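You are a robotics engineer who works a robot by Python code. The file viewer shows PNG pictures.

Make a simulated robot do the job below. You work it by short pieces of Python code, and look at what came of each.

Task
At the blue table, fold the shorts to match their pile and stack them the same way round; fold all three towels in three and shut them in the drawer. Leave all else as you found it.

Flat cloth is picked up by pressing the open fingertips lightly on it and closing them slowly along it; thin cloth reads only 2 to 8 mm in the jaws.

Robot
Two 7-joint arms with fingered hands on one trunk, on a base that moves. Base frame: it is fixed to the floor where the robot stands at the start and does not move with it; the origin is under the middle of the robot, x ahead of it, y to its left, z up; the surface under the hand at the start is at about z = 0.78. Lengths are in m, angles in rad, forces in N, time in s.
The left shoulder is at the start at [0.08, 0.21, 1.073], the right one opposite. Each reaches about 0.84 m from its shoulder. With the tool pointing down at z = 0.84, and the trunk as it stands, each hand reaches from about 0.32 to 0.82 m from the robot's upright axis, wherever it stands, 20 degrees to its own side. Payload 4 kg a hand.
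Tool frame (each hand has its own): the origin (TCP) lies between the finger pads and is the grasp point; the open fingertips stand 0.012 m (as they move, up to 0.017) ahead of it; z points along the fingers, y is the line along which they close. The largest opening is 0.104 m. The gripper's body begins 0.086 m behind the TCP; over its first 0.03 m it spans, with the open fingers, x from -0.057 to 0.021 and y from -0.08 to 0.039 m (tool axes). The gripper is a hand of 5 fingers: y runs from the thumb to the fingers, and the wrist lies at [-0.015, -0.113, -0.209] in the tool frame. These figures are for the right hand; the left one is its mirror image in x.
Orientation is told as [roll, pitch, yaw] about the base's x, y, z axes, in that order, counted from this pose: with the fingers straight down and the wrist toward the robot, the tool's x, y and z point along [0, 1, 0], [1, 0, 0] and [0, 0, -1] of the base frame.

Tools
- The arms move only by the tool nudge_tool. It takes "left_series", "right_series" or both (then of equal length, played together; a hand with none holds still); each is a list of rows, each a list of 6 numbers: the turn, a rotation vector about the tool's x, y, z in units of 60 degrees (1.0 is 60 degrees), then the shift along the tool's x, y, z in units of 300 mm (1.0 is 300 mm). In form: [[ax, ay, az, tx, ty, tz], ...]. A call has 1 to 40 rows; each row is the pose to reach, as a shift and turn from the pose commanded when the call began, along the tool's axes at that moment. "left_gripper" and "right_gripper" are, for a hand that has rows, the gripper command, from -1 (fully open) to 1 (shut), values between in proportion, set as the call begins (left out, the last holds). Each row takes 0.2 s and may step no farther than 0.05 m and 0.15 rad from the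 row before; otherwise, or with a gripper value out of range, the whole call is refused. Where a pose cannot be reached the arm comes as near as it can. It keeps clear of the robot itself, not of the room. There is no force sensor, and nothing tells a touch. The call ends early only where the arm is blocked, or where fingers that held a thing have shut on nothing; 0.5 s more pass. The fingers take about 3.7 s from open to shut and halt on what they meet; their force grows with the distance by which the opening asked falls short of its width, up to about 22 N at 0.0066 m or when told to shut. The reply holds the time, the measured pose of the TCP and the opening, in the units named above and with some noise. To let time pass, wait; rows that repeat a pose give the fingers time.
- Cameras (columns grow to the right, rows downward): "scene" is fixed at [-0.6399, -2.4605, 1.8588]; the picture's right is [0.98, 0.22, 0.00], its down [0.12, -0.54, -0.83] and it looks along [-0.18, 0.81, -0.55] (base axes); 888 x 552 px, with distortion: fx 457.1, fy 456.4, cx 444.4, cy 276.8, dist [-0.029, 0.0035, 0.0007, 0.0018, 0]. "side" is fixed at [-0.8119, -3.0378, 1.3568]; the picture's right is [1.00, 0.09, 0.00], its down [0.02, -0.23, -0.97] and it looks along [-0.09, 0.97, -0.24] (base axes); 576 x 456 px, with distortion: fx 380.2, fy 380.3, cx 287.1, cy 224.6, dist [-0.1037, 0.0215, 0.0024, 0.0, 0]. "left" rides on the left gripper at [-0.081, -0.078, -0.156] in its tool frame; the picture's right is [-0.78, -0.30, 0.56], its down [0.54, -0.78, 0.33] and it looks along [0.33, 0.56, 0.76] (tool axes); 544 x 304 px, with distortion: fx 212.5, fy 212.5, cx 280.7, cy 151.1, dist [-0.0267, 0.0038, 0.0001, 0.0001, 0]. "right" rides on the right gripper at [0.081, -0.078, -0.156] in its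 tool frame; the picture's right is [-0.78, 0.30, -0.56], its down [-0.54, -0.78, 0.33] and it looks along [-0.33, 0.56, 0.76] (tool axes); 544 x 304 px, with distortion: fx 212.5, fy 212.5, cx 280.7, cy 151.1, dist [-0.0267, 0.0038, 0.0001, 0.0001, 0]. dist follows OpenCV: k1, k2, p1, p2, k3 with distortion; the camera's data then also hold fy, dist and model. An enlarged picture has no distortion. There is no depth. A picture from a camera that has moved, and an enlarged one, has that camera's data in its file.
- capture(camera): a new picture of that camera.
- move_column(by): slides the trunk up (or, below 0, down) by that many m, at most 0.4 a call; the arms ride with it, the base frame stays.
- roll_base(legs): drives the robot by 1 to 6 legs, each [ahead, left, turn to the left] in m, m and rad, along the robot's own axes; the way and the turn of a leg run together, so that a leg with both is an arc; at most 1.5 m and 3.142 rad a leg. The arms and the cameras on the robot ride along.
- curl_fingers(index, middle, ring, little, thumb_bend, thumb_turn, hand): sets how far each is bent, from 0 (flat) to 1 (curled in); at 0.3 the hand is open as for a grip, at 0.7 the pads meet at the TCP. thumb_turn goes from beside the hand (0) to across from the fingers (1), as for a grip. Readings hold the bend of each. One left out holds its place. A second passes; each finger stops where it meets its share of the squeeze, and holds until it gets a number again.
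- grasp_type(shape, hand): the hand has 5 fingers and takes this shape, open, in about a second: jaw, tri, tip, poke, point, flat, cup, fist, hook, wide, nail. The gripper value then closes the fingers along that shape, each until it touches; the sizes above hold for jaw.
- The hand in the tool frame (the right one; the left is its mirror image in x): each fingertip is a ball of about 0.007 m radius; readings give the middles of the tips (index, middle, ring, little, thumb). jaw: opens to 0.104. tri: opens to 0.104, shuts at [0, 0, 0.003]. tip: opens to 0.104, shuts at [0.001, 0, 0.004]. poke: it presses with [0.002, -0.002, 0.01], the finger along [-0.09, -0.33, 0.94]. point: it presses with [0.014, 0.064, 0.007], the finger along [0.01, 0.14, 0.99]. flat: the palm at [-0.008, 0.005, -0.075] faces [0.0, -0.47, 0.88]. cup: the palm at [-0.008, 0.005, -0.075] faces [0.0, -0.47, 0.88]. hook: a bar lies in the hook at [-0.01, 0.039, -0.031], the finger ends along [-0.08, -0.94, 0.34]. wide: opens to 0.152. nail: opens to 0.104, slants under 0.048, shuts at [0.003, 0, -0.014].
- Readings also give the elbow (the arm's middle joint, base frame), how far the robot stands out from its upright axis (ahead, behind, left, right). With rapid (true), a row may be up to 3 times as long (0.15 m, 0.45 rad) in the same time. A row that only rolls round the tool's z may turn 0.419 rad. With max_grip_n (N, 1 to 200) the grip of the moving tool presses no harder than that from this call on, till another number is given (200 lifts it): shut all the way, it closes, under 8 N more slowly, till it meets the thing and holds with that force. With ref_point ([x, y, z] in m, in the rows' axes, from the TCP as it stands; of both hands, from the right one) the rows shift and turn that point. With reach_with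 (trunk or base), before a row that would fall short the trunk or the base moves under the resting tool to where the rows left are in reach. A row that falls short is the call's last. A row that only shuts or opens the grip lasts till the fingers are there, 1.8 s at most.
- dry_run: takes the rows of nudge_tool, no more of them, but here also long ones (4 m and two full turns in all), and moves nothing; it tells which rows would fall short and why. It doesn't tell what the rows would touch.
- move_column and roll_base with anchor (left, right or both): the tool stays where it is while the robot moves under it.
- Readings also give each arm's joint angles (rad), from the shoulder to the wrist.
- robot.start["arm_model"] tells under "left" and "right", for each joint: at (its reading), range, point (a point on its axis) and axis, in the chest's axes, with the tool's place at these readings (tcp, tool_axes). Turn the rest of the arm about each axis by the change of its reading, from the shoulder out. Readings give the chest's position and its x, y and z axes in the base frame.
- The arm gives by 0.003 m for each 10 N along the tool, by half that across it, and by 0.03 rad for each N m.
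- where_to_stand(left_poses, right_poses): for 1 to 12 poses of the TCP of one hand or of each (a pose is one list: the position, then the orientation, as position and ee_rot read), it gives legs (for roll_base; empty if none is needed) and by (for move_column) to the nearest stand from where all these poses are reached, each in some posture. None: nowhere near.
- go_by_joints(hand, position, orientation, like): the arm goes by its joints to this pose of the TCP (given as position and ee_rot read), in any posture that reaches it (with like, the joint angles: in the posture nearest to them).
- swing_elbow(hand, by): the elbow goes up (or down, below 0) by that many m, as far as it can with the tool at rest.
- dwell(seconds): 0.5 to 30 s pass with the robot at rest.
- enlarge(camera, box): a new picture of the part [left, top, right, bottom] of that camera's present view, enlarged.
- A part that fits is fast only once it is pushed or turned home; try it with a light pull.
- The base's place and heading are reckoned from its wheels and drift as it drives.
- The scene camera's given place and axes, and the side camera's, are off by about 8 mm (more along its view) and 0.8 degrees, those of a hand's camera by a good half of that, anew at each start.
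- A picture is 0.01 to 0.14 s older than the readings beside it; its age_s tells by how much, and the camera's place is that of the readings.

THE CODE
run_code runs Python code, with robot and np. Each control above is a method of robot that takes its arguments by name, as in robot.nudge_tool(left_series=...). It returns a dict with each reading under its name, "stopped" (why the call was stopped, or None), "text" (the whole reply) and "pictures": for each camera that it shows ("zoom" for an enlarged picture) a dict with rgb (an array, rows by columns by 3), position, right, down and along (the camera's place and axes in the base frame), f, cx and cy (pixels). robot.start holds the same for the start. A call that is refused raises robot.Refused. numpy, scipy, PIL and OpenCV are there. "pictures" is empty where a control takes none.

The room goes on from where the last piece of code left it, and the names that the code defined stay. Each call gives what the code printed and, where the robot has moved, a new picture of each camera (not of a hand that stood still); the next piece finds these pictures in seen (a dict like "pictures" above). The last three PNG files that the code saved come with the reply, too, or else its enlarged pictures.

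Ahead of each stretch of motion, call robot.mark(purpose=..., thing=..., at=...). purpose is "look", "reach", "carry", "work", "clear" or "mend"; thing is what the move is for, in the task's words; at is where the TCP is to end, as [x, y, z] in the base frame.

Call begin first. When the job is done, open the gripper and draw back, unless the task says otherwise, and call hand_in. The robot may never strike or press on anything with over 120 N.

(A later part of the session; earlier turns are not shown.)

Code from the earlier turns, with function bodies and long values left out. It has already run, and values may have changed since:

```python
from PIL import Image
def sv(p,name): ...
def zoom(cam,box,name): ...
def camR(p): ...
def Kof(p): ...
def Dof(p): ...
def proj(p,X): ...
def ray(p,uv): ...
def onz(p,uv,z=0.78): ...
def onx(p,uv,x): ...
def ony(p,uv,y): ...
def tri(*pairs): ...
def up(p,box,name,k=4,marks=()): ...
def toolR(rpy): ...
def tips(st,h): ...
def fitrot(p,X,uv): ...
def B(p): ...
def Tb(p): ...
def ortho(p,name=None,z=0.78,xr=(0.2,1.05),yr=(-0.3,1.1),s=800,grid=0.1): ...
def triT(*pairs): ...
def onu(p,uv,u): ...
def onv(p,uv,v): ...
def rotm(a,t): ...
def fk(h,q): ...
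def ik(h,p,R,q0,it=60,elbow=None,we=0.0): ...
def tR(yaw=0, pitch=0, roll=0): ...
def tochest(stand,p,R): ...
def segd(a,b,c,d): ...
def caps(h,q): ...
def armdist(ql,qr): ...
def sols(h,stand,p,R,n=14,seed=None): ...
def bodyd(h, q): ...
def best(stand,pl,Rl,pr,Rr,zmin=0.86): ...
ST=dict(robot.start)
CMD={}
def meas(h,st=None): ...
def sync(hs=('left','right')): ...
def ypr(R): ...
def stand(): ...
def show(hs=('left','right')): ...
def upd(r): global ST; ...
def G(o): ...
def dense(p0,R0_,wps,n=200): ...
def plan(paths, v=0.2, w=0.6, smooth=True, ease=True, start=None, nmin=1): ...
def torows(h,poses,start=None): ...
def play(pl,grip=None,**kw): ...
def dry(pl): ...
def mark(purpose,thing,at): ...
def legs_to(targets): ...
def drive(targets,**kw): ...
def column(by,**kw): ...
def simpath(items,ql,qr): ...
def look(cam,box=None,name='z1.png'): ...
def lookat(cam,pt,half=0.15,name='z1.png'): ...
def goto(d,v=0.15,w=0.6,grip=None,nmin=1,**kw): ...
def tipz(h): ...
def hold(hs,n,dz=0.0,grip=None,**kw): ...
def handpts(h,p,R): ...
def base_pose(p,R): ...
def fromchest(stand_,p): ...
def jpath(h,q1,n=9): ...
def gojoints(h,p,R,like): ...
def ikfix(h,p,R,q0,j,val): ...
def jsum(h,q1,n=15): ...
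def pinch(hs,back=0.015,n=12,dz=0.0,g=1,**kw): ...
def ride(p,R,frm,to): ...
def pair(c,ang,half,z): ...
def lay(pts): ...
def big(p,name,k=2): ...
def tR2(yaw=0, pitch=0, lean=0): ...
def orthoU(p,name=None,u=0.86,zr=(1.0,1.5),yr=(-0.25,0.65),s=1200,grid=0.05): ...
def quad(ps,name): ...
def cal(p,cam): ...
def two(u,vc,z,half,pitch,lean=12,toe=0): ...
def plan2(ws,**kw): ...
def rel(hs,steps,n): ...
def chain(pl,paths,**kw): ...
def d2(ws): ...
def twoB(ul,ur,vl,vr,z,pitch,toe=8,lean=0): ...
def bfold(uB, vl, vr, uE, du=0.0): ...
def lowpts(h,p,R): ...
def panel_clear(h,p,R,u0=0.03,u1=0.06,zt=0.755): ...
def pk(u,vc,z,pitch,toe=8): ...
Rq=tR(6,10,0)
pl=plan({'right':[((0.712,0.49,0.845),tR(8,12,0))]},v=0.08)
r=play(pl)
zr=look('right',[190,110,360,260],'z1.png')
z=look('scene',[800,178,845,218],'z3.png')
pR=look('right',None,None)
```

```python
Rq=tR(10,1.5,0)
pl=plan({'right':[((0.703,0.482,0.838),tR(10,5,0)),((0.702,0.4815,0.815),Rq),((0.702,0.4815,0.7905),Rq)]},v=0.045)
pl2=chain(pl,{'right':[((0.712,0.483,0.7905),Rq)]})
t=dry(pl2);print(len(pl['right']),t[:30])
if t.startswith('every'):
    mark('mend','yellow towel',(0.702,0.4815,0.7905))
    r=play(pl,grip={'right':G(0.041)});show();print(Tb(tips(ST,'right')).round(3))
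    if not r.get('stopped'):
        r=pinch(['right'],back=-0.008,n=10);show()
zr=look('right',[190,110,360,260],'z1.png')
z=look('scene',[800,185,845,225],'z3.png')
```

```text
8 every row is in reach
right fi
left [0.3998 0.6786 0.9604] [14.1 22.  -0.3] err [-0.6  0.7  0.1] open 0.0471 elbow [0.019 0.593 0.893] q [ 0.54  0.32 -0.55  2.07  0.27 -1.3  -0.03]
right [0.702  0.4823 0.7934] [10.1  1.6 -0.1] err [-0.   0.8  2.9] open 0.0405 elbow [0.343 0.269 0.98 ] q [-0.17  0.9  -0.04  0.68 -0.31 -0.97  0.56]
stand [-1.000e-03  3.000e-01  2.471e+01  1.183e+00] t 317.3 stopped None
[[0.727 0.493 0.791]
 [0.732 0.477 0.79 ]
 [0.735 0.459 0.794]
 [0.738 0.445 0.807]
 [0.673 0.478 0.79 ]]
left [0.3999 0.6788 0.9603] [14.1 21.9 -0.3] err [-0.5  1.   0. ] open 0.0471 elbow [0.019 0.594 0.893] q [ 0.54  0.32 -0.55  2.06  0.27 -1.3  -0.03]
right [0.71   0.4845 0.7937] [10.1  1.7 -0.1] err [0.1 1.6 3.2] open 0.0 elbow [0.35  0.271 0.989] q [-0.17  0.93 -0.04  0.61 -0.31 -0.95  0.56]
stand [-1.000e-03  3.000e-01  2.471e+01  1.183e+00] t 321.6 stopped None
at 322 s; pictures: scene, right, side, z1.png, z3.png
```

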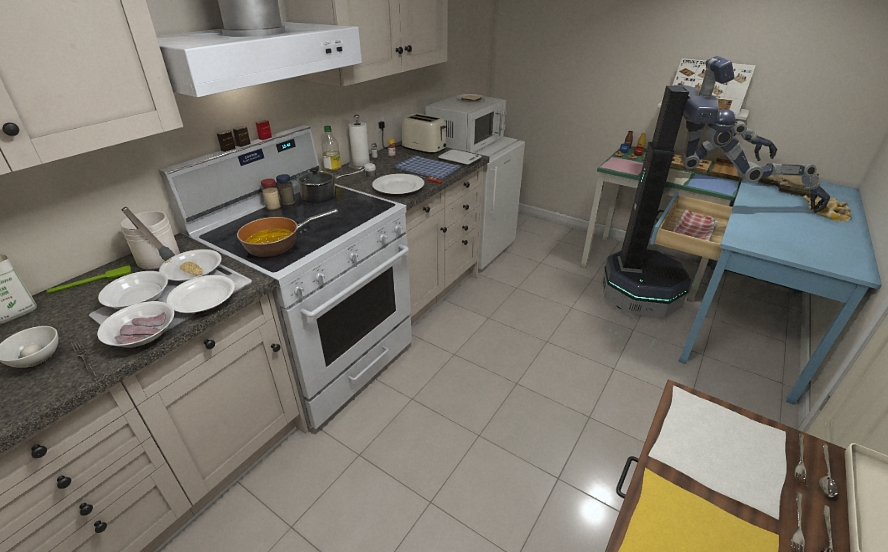

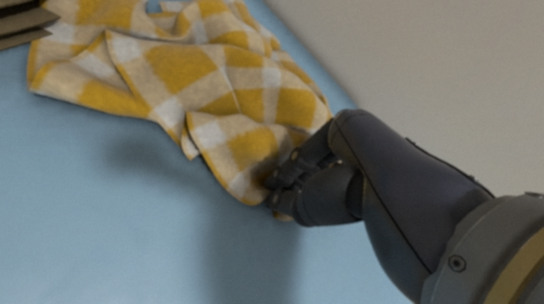

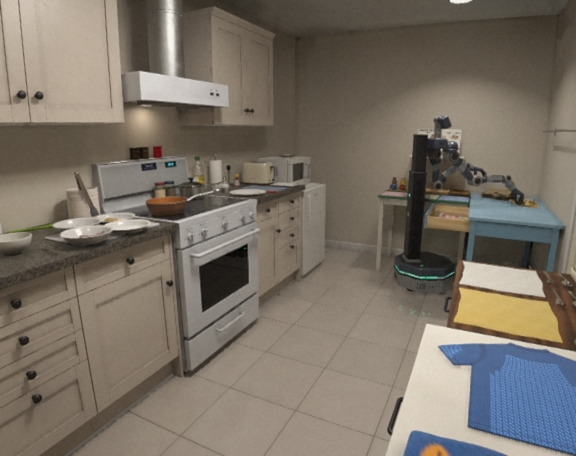

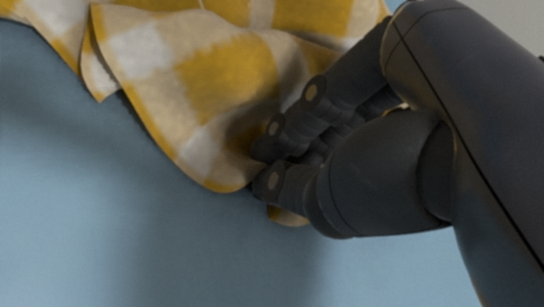

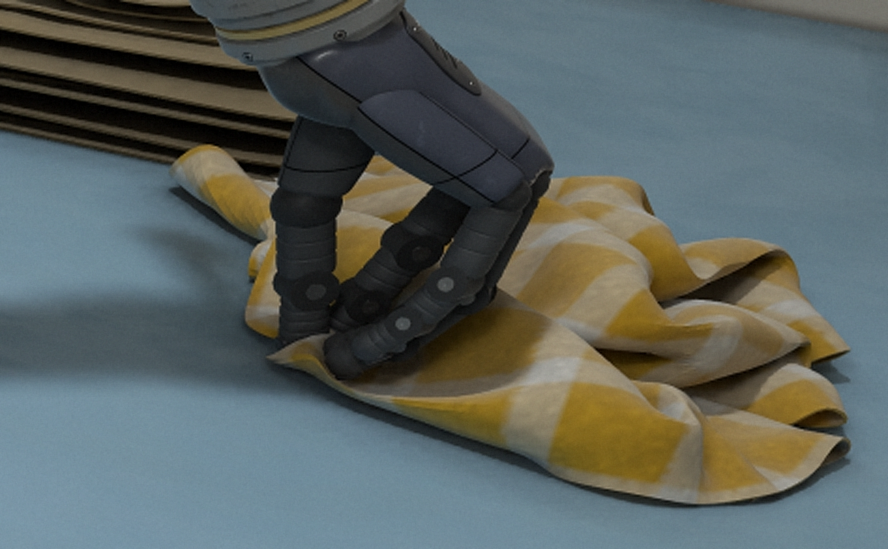

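```python
pl=plan({'right':[((0.709,0.482,0.845),tR(10,6,0))]},v=0.08)
mark('carry','yellow towel',(0.62,0.3,1.3))
r=play(pl);show()
zr=look('right',[190,110,360,260],'z1.png')
z=look('scene',[800,178,845,218],'z3.png')
```

```text
left [0.4003 0.6787 0.9602] [14.1 21.9 -0.3] err [-0.1  0.9 -0.1] open 0.0471 elbow [0.019 0.593 0.893] q [ 0.54  0.32 -0.55  2.07  0.27 -1.3  -0.03]
right [0.7092 0.4829 0.8452] [10.2  5.9  0. ] err [0.2 0.9 0.2] open 0.0 elbow [0.342 0.267 0.979] q [-0.17  0.89 -0.05  0.83 -0.32 -1.05  0.53]
stand [-1.000e-03  3.000e-01  2.471e+01  1.183e+00] t 324.1 stopped None
at 325 s; pictures: scene, right, side, z1.png, z3.png
```

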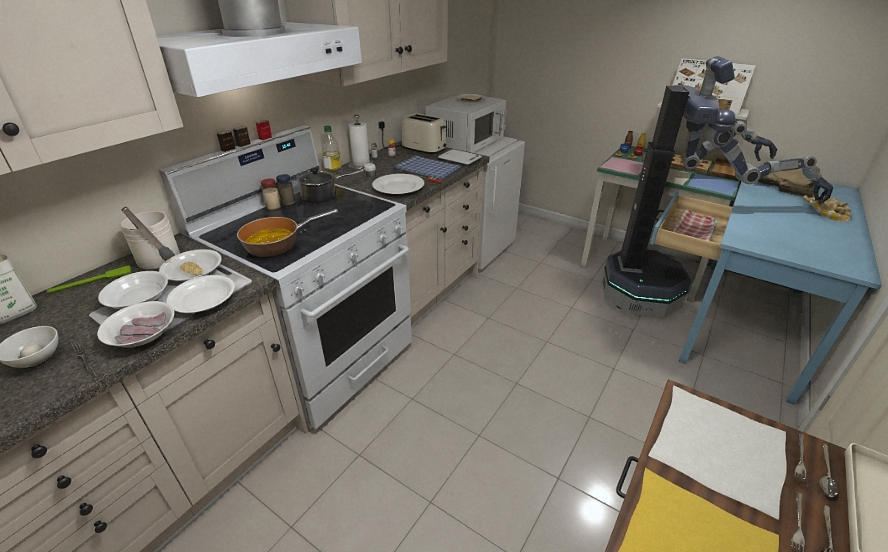

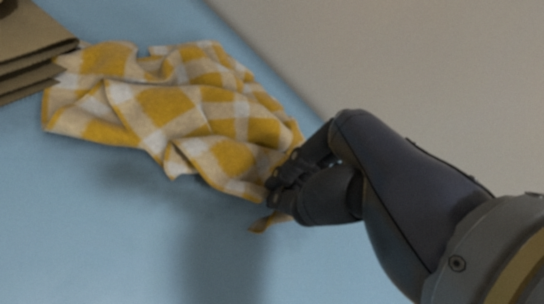

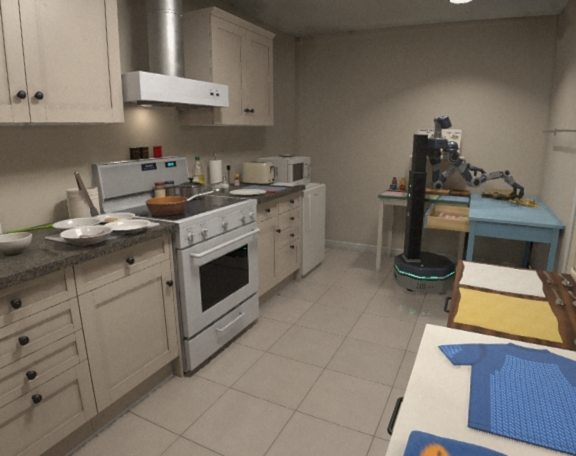

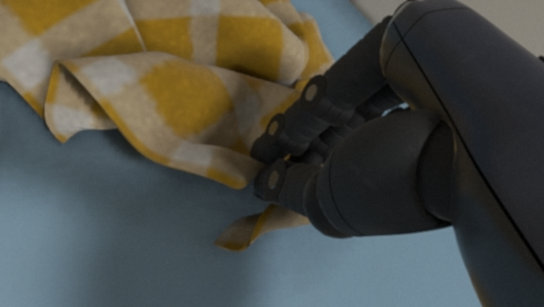

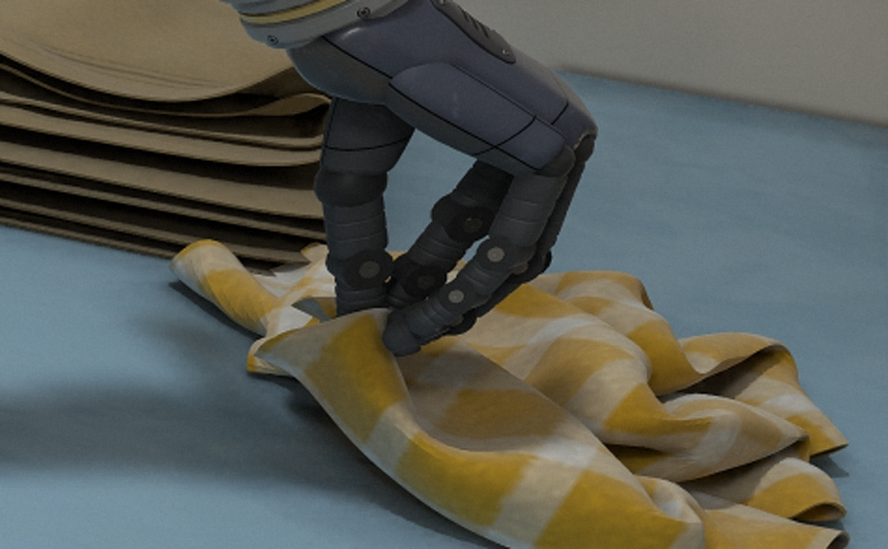

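```python
wp=[((0.712,0.478,0.97),tR(14,18,0)),((0.70,0.46,1.12),tR(20,33,0)),((0.665,0.43,1.27),tR(24,48,0))]
pl=plan({'right':wp},v=0.15)
t=dry(pl);print(len(pl['right']),t[:30])
if t.startswith('every'):
    r=play(pl);show()
z=look('scene',[750,100,888,240],'z1.png');zs=look('side',[465,120,565,220],'z2.png')
pL=look('left',None,'z3.png')
```

```text
16 every row is in reach
right fi
left [0.4005 0.6785 0.9601] [14.1 21.9 -0.3] err [ 0.1  0.7 -0.2] open 0.0471 elbow [0.019 0.593 0.893] q [ 0.54  0.32 -0.55  2.07  0.27 -1.3  -0.03]
right [0.6646 0.4304 1.2699] [24.  48.  -0.1] err [-0.4  0.4 -0.1] open 0.0 elbow [0.392 0.267 1.038] q [-0.06  1.13 -0.06  1.66 -0.1  -1.32  0.09]
stand [-1.000e-03  3.000e-01  2.471e+01  1.183e+00] t 330.3 stopped None
at 332 s; pictures: scene, right, side, z1.png, z2.png, z3.png
```

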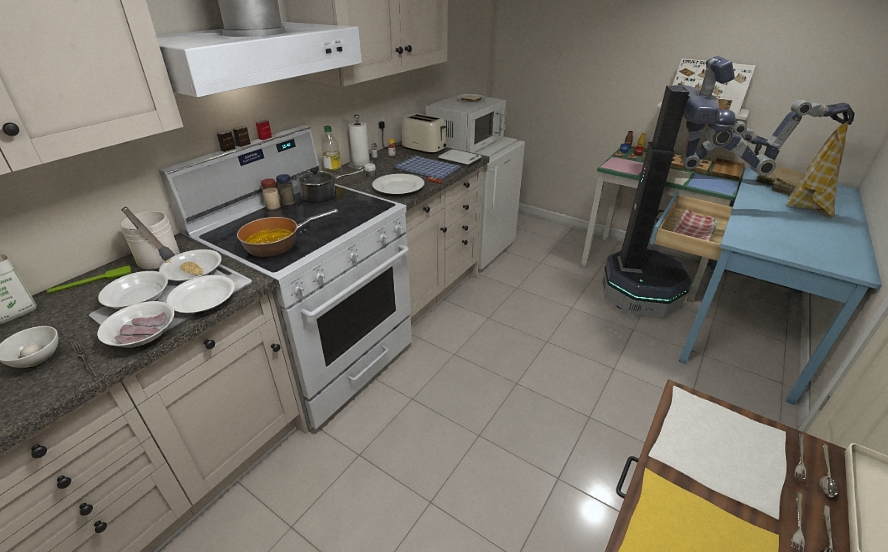

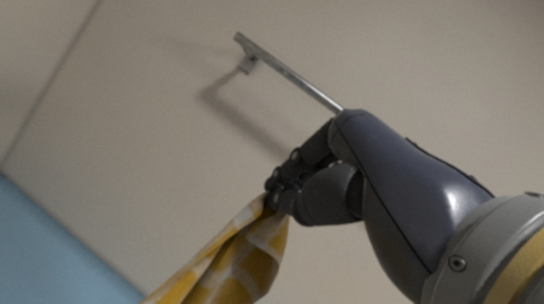

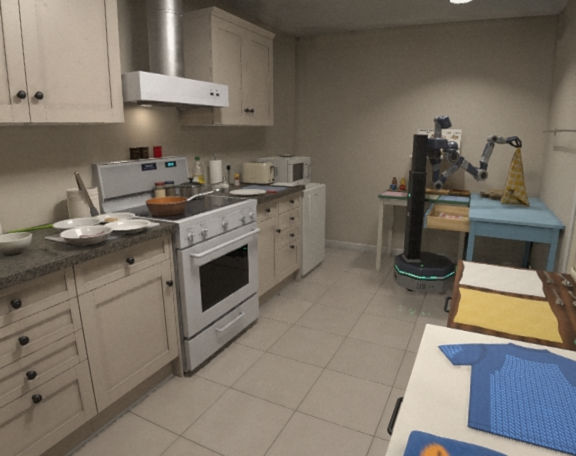

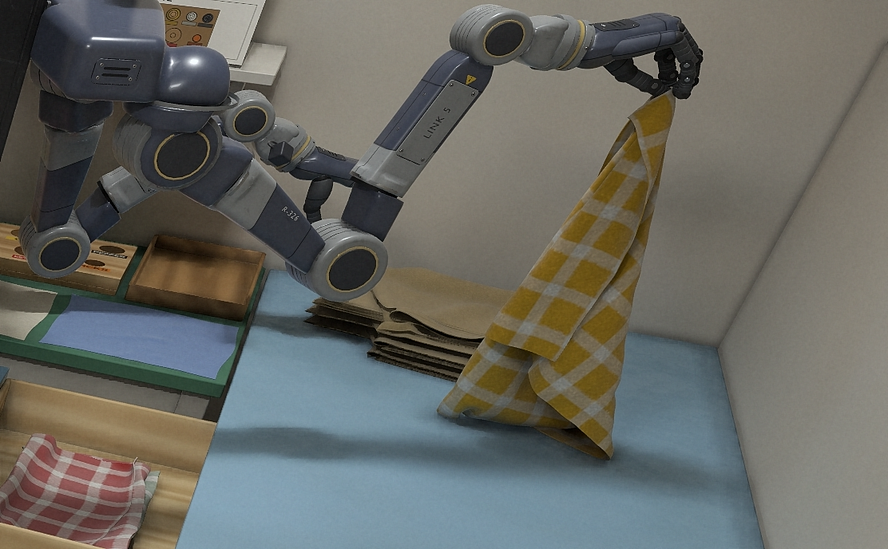

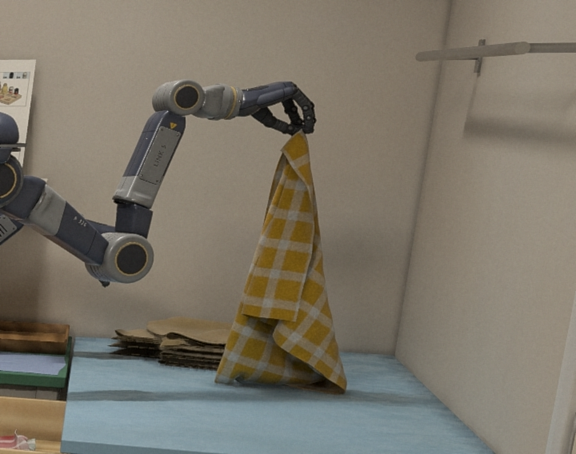

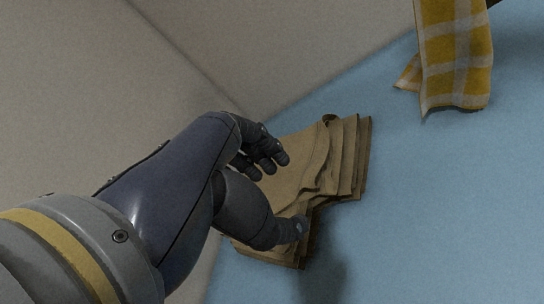

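```python
z=look('scene',[778,165,858,225],'z1.png');zs=look('side',[492,170,542,212],'z2.png')
z3=look('scene',[815,100,865,160],'z3.png')
```

```text
at 335 s; pictures: z1.png, z2.png, z3.png
```

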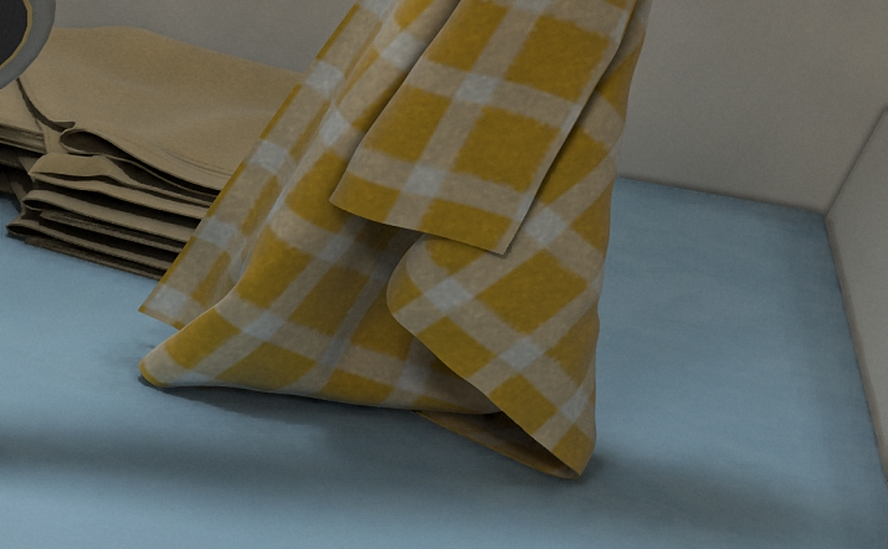

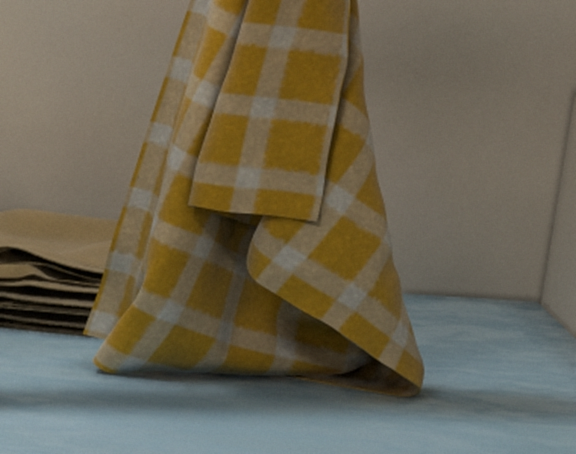

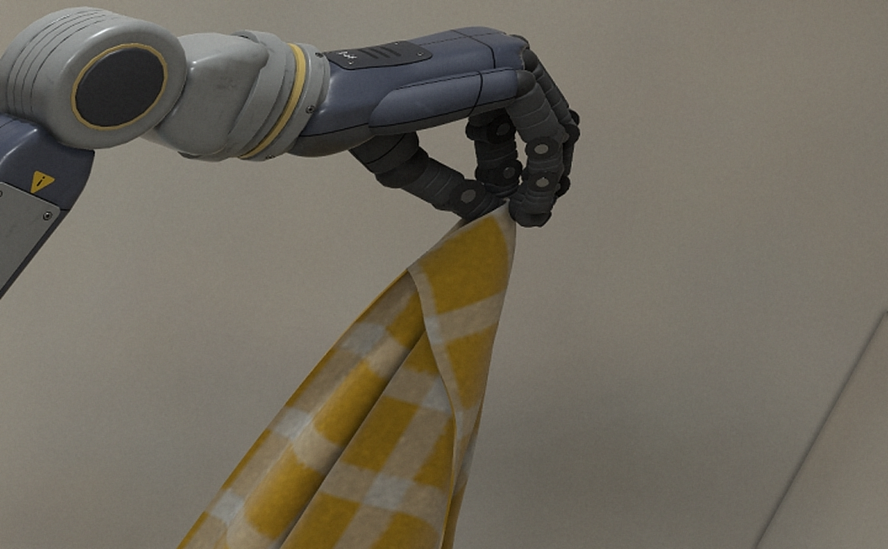

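```python
print('C2',triT((z,(507,254)),(zs,(320,221))),'C1',triT((z,(140,310)),(zs,(84,333))))
S0=stand();S1=(-0.08,0.25,0.0,S0[3])
ql=np.array(ST['left_joint angles']);qr=np.array(ST['right_joint angles'])
print(tR(0,0,-90).round(2))
for (pr_,yr,pt) in [((0.47,0.22,1.44),100,55),((0.47,0.25,1.44),105,60),((0.44,0.22,1.44),110,60)]:
    R1=ride(np.array(pr_),tR(yr,pt,0),S1,S0);L1=ride(np.array([pr_[0]+0.05,pr_[1]+0.27,1.08]),tR(0,0,-80),S1,S0)
    pl=plan({'left':[L1],'right':[R1]},v=0.15)
    print(len(pl['left']),dry(pl)[:150])
    idx=list(range(2,len(pl['left']),3))+[-1]
    simpath([(S0,*pl['left'][i],*pl['right'][i]) for i in idx],ql,qr)
```

```text
C2 (array([0.718, 0.402, 0.915]), array([0.0009, 0.0009])) C1 (array([0.578, 0.541, 0.794]), array([0., 0.]))
[[ 0.  1.  0.]
 [ 0.  0. -1.]
 [-1.  0. -0.]]
16 right hand would fall short: row 16 (row 16: the arm would meet the robot's body; short by 0.004 m and 0.035 rad; the last pose is in reach with the t
[0.41 0.69 0.98] [0.64 0.44 1.3 ] err 0.000 0.000 arm 0.287 body 0.236 elz 0.91 1.06 [ 0.6  0.5 -0.4  1.9  0.6 -1.4  0. ] [-0.   1.2  0.   1.6  0.3 -1.4 -0.1]
[0.42 0.71 1.  ] [0.61 0.46 1.33] err 0.000 0.000 arm 0.300 body 0.256 elz 0.92 1.09 [ 0.6  0.6 -0.3  1.8  0.8 -1.4  0.1] [ 0.   1.3  0.1  1.5  0.7 -1.4 -0.3]
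[0.42 0.73 1.03] [0.58 0.47 1.37] err 0.000 0.000 arm 0.300 body 0.268 elz 0.94 1.13 [ 0.6  0.7 -0.2  1.6  1.1 -1.4  0.2] [ 0.1  1.5  0.2  1.2  1.  -1.5 -0.5]
[0.43 0.75 1.05] [0.55 0.49 1.4 ] err 0.000 0.000 arm 0.300 body 0.276 elz 0.95 1.19 [ 0.6  0.7 -0.2  1.4  1.3 -1.5  0.2] [ 0.1  1.6  0.3  0.9  1.2 -1.7 -0.7]
[0.44 0.77 1.08] [0.52 0.5  1.43] err 0.000 0.000 arm 0.300 body 0.282 elz 0.96 1.28 [ 0.6  0.8 -0.1  1.2  1.4 -1.5  0.3] [ 0.1  1.9  0.3  0.2  1.4 -1.8 -0.9]
[0.44 0.77 1.08] [0.51 0.5  1.44] err 0.000 0.002 arm 0.300 body 0.283 elz 0.96 1.30 [ 0.6  0.8 -0.1  1.2  1.4 -1.5  0.3] [ 0.1  2.   0.3  0.1  1.4 -1.8 -1. ]
17 right hand would fall short: row 17 (row 17: the arm is stretched; short by 0.006 m and 0.035 rad; the last pose is in reach with the trunk moved by 0
[0.41 0.7  0.98] [0.64 0.45 1.3 ] err 0.000 0.000 arm 0.287 body 0.235 elz 0.91 1.05 [ 0.6  0.4 -0.5  2.   0.6 -1.4  0. ] [-0.   1.2  0.   1.6  0.3 -1.3 -0.1]
[0.41 0.72 1.  ] [0.61 0.46 1.33] err 0.000 0.000 arm 0.300 body 0.256 elz 0.92 1.08 [ 0.6  0.6 -0.3  1.8  0.8 -1.4  0.1] [ 0.   1.3  0.1  1.5  0.7 -1.4 -0.3]
[0.42 0.74 1.02] [0.58 0.48 1.36] err 0.000 0.000 arm 0.300 body 0.269 elz 0.94 1.12 [ 0.6  0.7 -0.2  1.6  1.1 -1.5  0.1] [ 0.   1.4  0.2  1.3  1.  -1.5 -0.4]
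[0.42 0.76 1.05] [0.55 0.5  1.39] err 0.000 0.000 arm 0.300 body 0.279 elz 0.95 1.16 [ 0.6  0.8 -0.2  1.4  1.2 -1.5  0.2] [ 0.   1.6  0.3  0.9  1.3 -1.6 -0.6]
[0.43 0.78 1.07] [0.51 0.52 1.42] err 0.000 0.000 arm 0.300 body 0.287 elz 0.97 1.24 [ 0.6  0.8 -0.1  1.2  1.4 -1.5  0.2] [ 0.   1.8  0.3  0.4  1.4 -1.7 -0.9]
[0.43 0.8  1.08] [0.5  0.53 1.44] err 0.000 0.010 arm 0.300 body 0.290 elz 0.97 1.28 [ 0.6  0.9 -0.1  1.1  1.5 -1.5  0.3] [ 0.   2.   0.3  0.1  1.5 -1.8 -1. ]
18 every row is in reach
left fingertips at the last pose, as now bent (base frame): [[0.695, 0.548, 1.086], [0.695, 0.551, 1.069], [0.695, 0.558, 1.053]
[0.4  0.69 0.98] [0.64 0.44 1.3 ] err 0.000 0.000 arm 0.282 body 0.231 elz 0.90 1.05 [ 0.6  0.4 -0.5  2.   0.5 -1.4  0. ] [-0.   1.2  0.   1.7  0.3 -1.4 -0.1]
[0.41 0.7  1.  ] [0.61 0.45 1.32] err 0.000 0.000 arm 0.300 body 0.250 elz 0.91 1.08 [ 0.6  0.5 -0.4  1.9  0.8 -1.4  0.1] [ 0.   1.3  0.2  1.5  0.7 -1.4 -0.3]
[0.41 0.72 1.02] [0.57 0.46 1.36] err 0.000 0.000 arm 0.300 body 0.261 elz 0.93 1.11 [ 0.6  0.6 -0.3  1.7  1.  -1.5  0.2] [ 0.1  1.4  0.2  1.3  1.  -1.5 -0.4]
[0.41 0.73 1.04] [0.54 0.47 1.38] err 0.000 0.000 arm 0.300 body 0.268 elz 0.94 1.15 [ 0.6  0.7 -0.2  1.6  1.2 -1.5  0.2] [ 0.1  1.5  0.3  1.   1.3 -1.6 -0.6]
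[0.41 0.74 1.06] [0.51 0.48 1.42] err 0.000 0.000 arm 0.300 body 0.273 elz 0.94 1.21 [ 0.6  0.7 -0.1  1.4  1.3 -1.5  0.3] [ 0.   1.7  0.3  0.7  1.4 -1.8 -0.7]
[0.42 0.76 1.08] [0.48 0.49 1.44] err 0.000 0.003 arm 0.300 body 0.276 elz 0.95 1.28 [ 0.6  0.7 -0.1  1.3  1.4 -1.5  0.4] [ 0.   2.   0.4  0.1  1.5 -1.9 -1. ]
[0.42 0.76 1.08] [0.48 0.49 1.44] err 0.000 0.003 arm 0.300 body 0.276 elz 0.95 1.28 [ 0.6  0.7 -0.1  1.3  1.4 -1.5  0.4] [ 0.   2.   0.4  0.1  1.5 -1.9 -1. ]
at 338 s; pictures: scene, side
```

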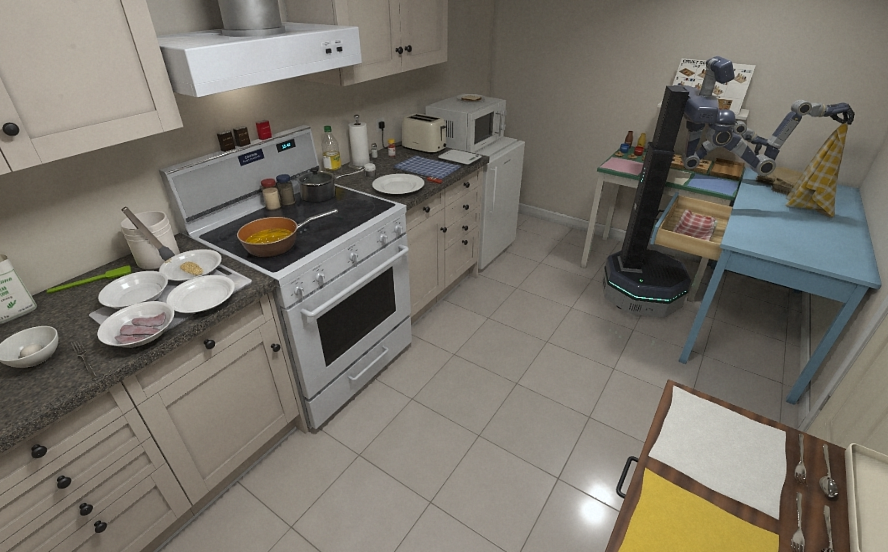

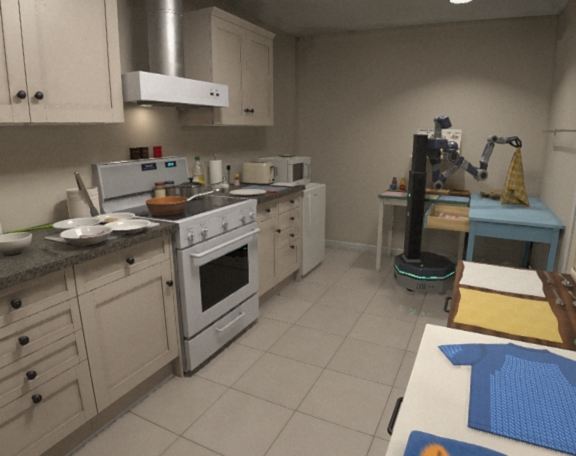

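```python
S0=stand();S1=(-0.04,0.25,0.0,S0[3]+0.17)
Lr=ride(*CMD['left'],S0,S1);Rr_=ride(*CMD['right'],S0,S1)
print(Lr[0].round(3),ypr(Lr[1]),Rr_[0].round(3),ypr(Rr_[1]))
for (pr_,yr,pt) in [((0.48,0.20,1.44),100,50),((0.46,0.20,1.44),110,50)]:
    R1=(np.array(pr_),tR(yr,pt,0));L1=(np.array([pr_[0]+0.05,pr_[1]+0.25,1.09]),tR(0,0,-80))
    pl=plan({'left':[L1],'right':[R1]},v=0.15,start={'left':Lr,'right':Rr_})
    print(len(pl['left']))
    idx=list(range(2,len(pl['left']),3))+[-1]
    items=[(S1,*pl['left'][i],*pl['right'][i]) for i in idx]
    items.append((S1,np.array([pr_[0]+0.03,pr_[1]+0.06,1.09]),tR(0,0,-80),*R1))
    simpath(items,ql,qr)
```

```text
[0.483 0.426 1.13 ] [-10.6  21.9  -0.3] [0.619 0.09  1.44 ] [-0.7 48.   0. ]
16
[0.49 0.43 1.12] [0.6  0.11 1.44] err 0.000 0.000 arm 0.284 body 0.223 elz 1.07 1.20 [ 0.6  0.4 -0.5  1.9  0.5 -1.3 -0. ] [ 0.   1.1  0.   1.7  0.3 -1.3 -0.1]
[0.5  0.43 1.12] [0.57 0.13 1.44] err 0.000 0.000 arm 0.300 body 0.231 elz 1.07 1.21 [ 0.6  0.4 -0.4  1.8  0.8 -1.3 -0. ] [ 0.1  1.1  0.1  1.6  0.7 -1.4 -0.3]
[0.51 0.44 1.11] [0.54 0.15 1.44] err 0.000 0.000 arm 0.300 body 0.236 elz 1.07 1.22 [ 0.6  0.4 -0.3  1.6  1.1 -1.3 -0. ] [ 0.1  1.2  0.2  1.5  1.1 -1.6 -0.5]
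[0.52 0.44 1.1 ] [0.51 0.17 1.44] err 0.000 0.000 arm 0.300 body 0.241 elz 1.08 1.24 [ 0.6  0.5 -0.3  1.4  1.3 -1.3 -0. ] [ 0.1  1.3  0.2  1.2  1.3 -1.7 -0.7]
[0.53 0.45 1.09] [0.48 0.2  1.44] err 0.000 0.000 arm 0.300 body 0.246 elz 1.08 1.27 [ 0.6  0.5 -0.2  1.1  1.5 -1.3 -0. ] [ 0.   1.4  0.2  1.   1.5 -1.9 -0.8]
[0.53 0.45 1.09] [0.48 0.2  1.44] err 0.000 0.000 arm 0.300 body 0.247 elz 1.08 1.28 [ 0.6  0.5 -0.2  1.1  1.5 -1.3 -0. ] [ 0.   1.4  0.2  0.9  1.5 -1.9 -0.8]
[0.51 0.26 1.09] [0.48 0.2  1.44] err 0.000 0.000 arm 0.264 body 0.208 elz 1.06 1.28 [ 0.3  0.3 -0.4  1.4  1.4 -0.9  0.1] [ 0.   1.4  0.2  0.9  1.5 -1.9 -0.8]
18
[0.49 0.43 1.12] [0.6  0.11 1.44] err 0.000 0.000 arm 0.280 body 0.220 elz 1.07 1.20 [ 0.6  0.3 -0.5  2.   0.5 -1.3 -0. ] [ 0.   1.1  0.   1.7  0.3 -1.3 -0.1]
[0.49 0.43 1.12] [0.57 0.13 1.44] err 0.000 0.000 arm 0.300 body 0.228 elz 1.07 1.21 [ 0.6  0.4 -0.4  1.9  0.7 -1.3 -0. ] [ 0.1  1.1  0.1  1.6  0.7 -1.4 -0.3]
[0.5  0.44 1.11] [0.54 0.14 1.44] err 0.000 0.000 arm 0.300 body 0.231 elz 1.07 1.22 [ 0.7  0.4 -0.3  1.7  1.  -1.3 -0. ] [ 0.1  1.2  0.2  1.5  1.1 -1.6 -0.5]
[0.5  0.44 1.1 ] [0.51 0.16 1.44] err 0.000 0.000 arm 0.300 body 0.234 elz 1.07 1.24 [ 0.7  0.4 -0.3  1.5  1.2 -1.3 -0. ] [ 0.1  1.2  0.2  1.3  1.3 -1.7 -0.6]
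[0.51 0.45 1.1 ] [0.48 0.18 1.44] err 0.000 0.000 arm 0.300 body 0.236 elz 1.07 1.27 [ 0.7  0.4 -0.2  1.3  1.4 -1.3 -0. ] [ 0.1  1.3  0.2  1.   1.5 -1.9 -0.8]
[0.51 0.45 1.09] [0.46 0.2  1.44] err 0.000 0.000 arm 0.300 body 0.239 elz 1.07 1.29 [ 0.6  0.5 -0.2  1.2  1.5 -1.4 -0. ] [ 0.1  1.4 -0.   0.8  1.8 -2.  -0.9]
[0.51 0.45 1.09] [0.46 0.2  1.44] err 0.000 0.000 arm 0.300 body 0.239 elz 1.07 1.29 [ 0.6  0.5 -0.2  1.2  1.5 -1.4 -0. ] [ 0.1  1.4 -0.   0.8  1.8 -2.  -0.9]
[0.49 0.26 1.09] [0.46 0.2  1.44] err 0.000 0.000 arm 0.262 body 0.200 elz 1.06 1.29 [ 0.3  0.2 -0.4  1.5  1.4 -0.9  0.2] [ 0.1  1.4 -0.   0.8  1.8 -2.  -0.9]
at 338 s; pictures: none, as the robot has not moved
```

```python
mark('carry','yellow towel',(0.62,0.09,1.44))
r=column(0.17);show()
if not r.get('stopped'):
    r=drive([(-0.04,0.25,0.0)]);show()
z=look('scene',[740,80,888,240],'z1.png');zs=look('side',[465,100,565,220],'z2.png')
pL=look('left',None,'z3.png')
```

```text
left [0.4009 0.6788 1.1294] [14.1 21.9 -0.3] err [0. 0. 0.] open 0.0471 elbow [0.018 0.593 1.063] q [ 0.54  0.32 -0.55  2.06  0.27 -1.29 -0.03]
right [0.6654 0.4306 1.4391] [24.  48.  -0.1] err [0. 0. 0.] open 0.0 elbow [0.393 0.265 1.207] q [-0.05  1.13 -0.07  1.67 -0.1  -1.32  0.09]
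stand [-1.000e-03  3.000e-01  2.471e+01  1.353e+00] t 341.5 stopped None
left [0.4832 0.4245 1.1305] [-10.7  21.9  -0.3] err [0. 0. 0.] open 0.0471 elbow [0.101 0.508 1.063] q [ 0.54  0.32 -0.55  2.07  0.27 -1.3  -0.03]
right [0.619  0.0888 1.4401] [-0.8 48.1 -0. ] err [0. 0. 0.] open 0.0 elbow [0.304 0.053 1.208] q [-0.06  1.13 -0.07  1.67 -0.1  -1.32  0.09]
stand [-0.038  0.252 -0.04   1.353] t 343.9 stopped None
at 345 s; pictures: scene, right, left, side, z1.png, z2.png, z3.png
```

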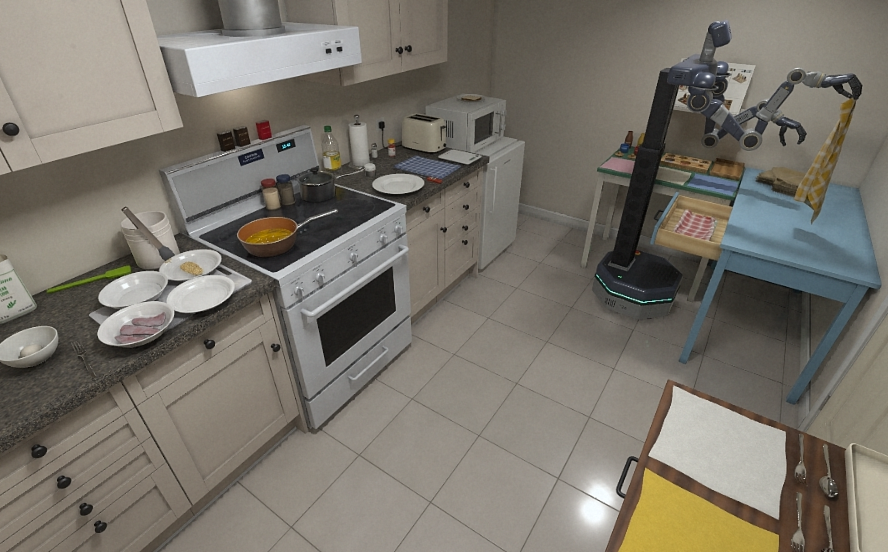

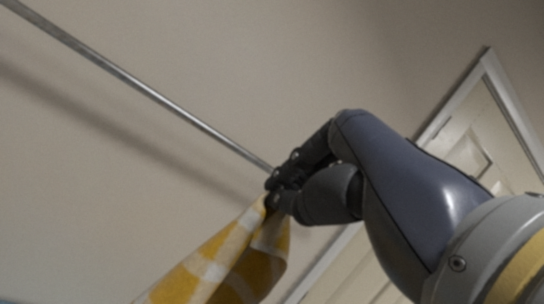

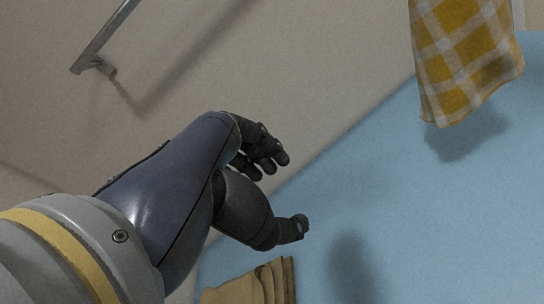

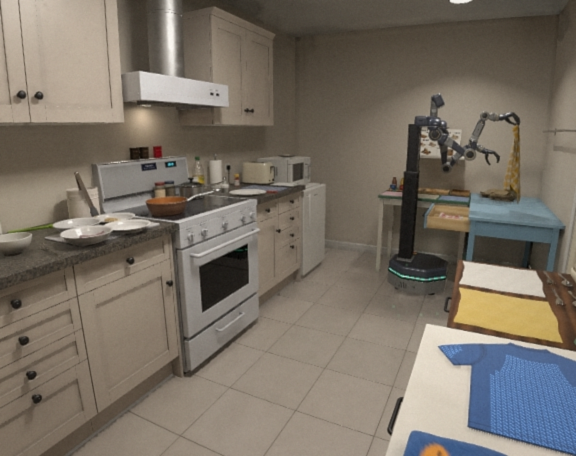

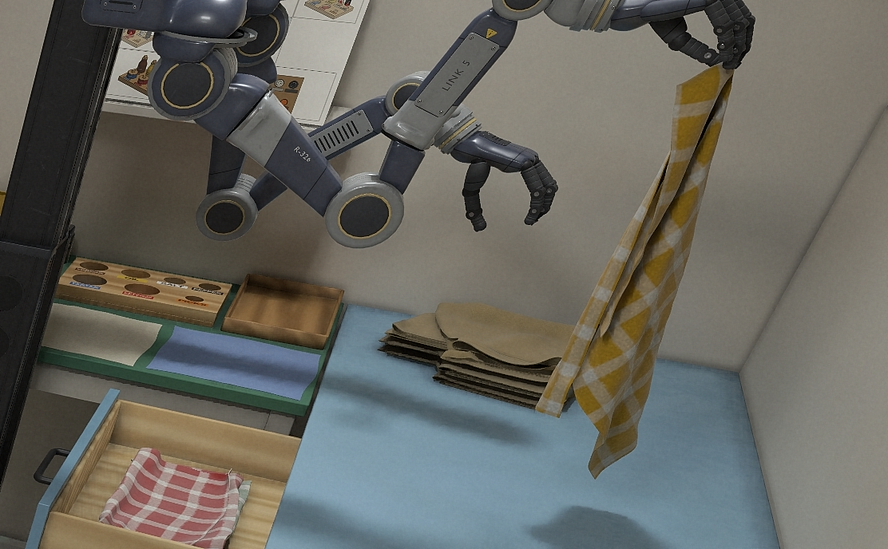

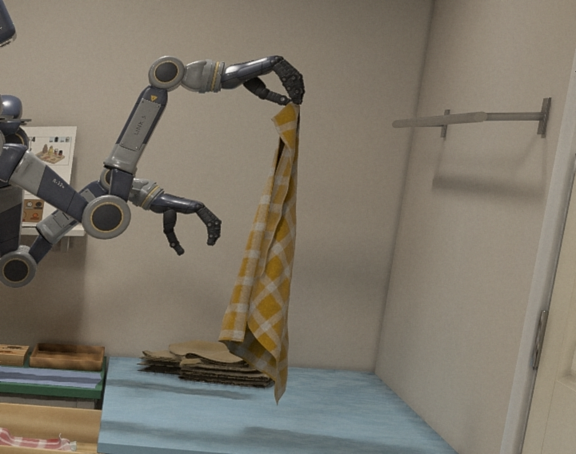

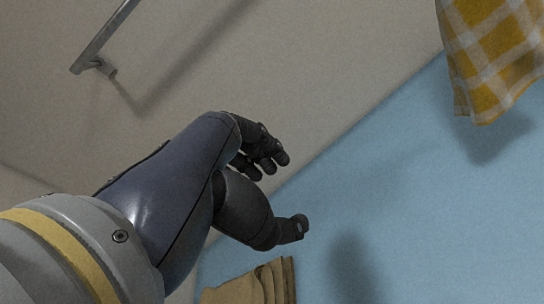

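```python
r=upd(robot.dwell(seconds=3))
z=look('scene',[770,90,880,230],'z1.png');zs=look('side',[480,115,550,210],'z2.png')
zl=look('left',[380,0,544,150],'z3.png')
```

```text
at 351 s; pictures: scene, side, z1.png, z2.png, z3.png
```

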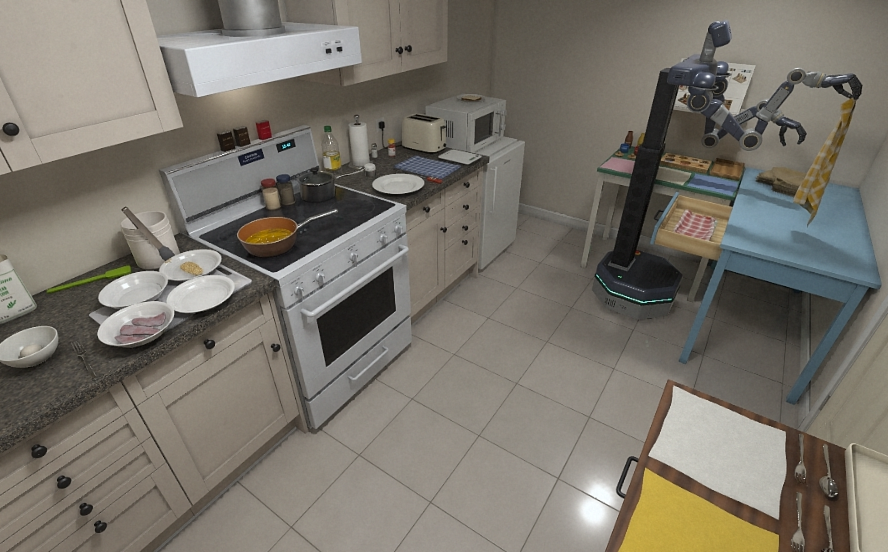

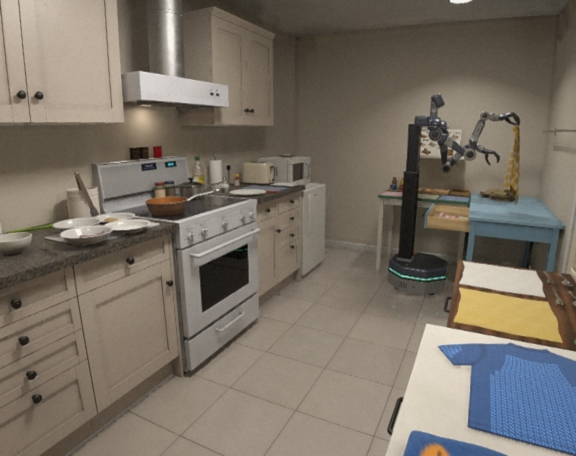

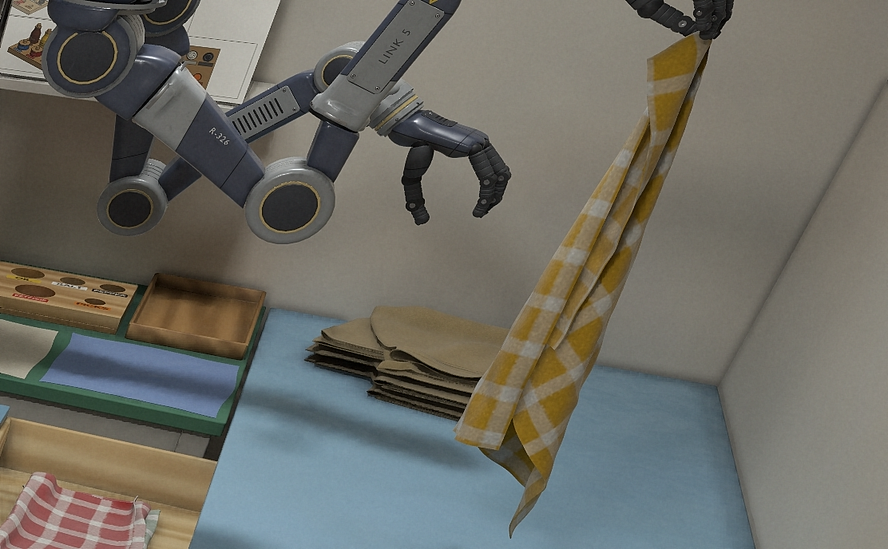

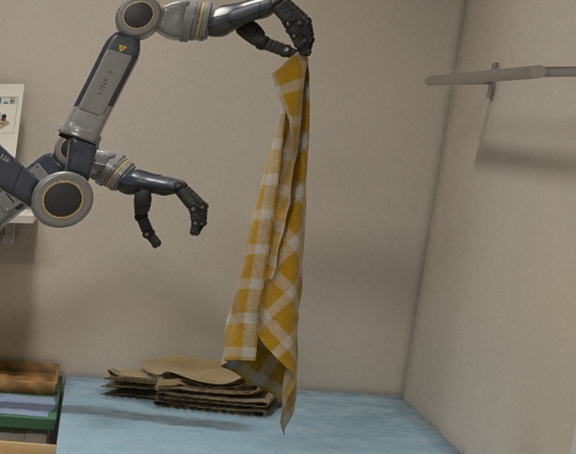

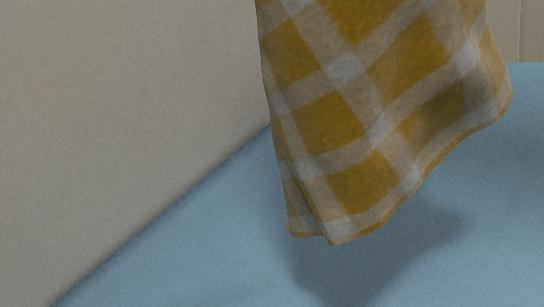

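```python
ims=[]
for i in range(6):
    p=look('side',[492,120,532,205],None)
    a=np.asarray(p['rgb']);W=a.shape[1]
    ims.append(a[:,W//2-90:W//2+90])
Image.fromarray(np.hstack(ims).astype(np.uint8)).resize((180*6*3//2,ims[0].shape[0]*3//2),Image.LANCZOS).save('z1.png')
z=look('scene',[790,145,850,215],'z2.png')
z3=look('scene',[825,90,875,145],'z3.png')
```

```text
at 351 s; pictures: z1.png, z2.png, z3.png
```

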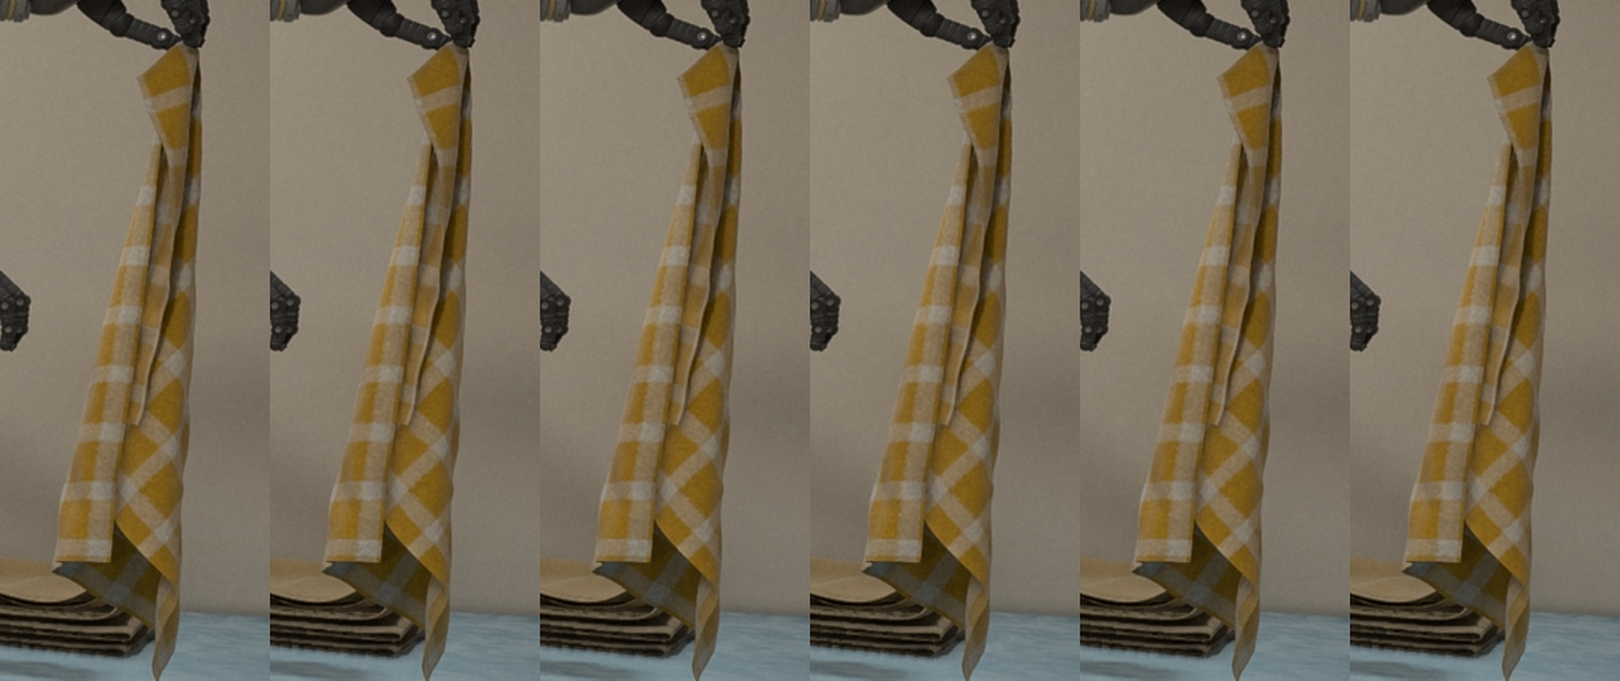

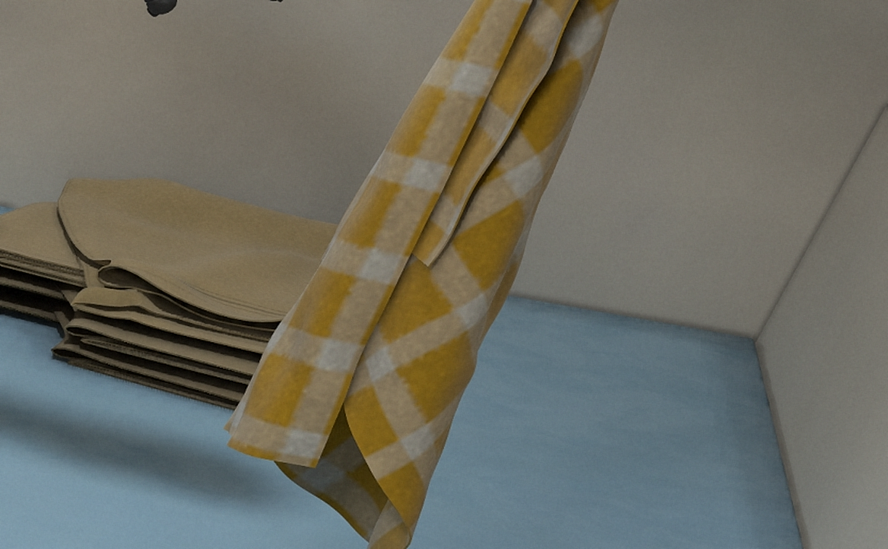

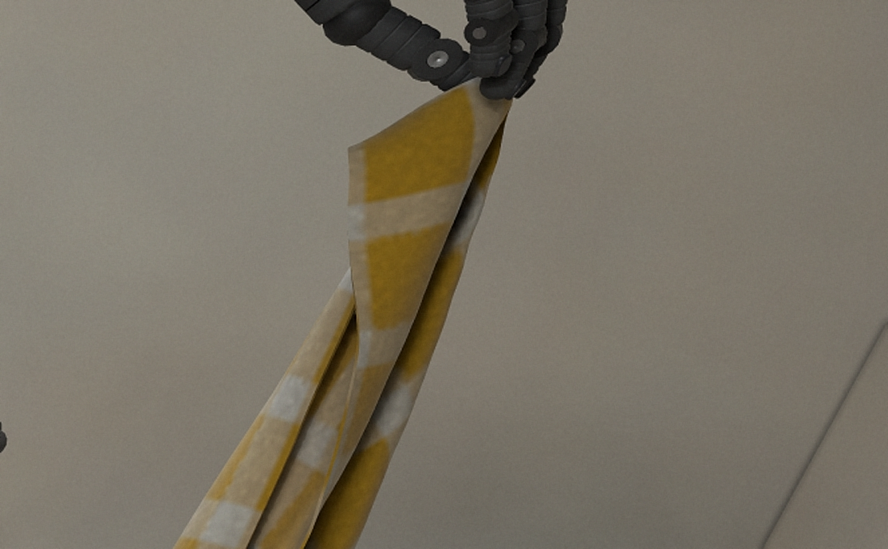

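```python
z=look('scene',[785,180,835,235],'z1.png');zs=look('side',[495,175,530,208],'z2.png')
zl=look('left',[420,20,544,140],'z3.png')
```

```text
at 351 s; pictures: z1.png, z2.png, z3.png
```

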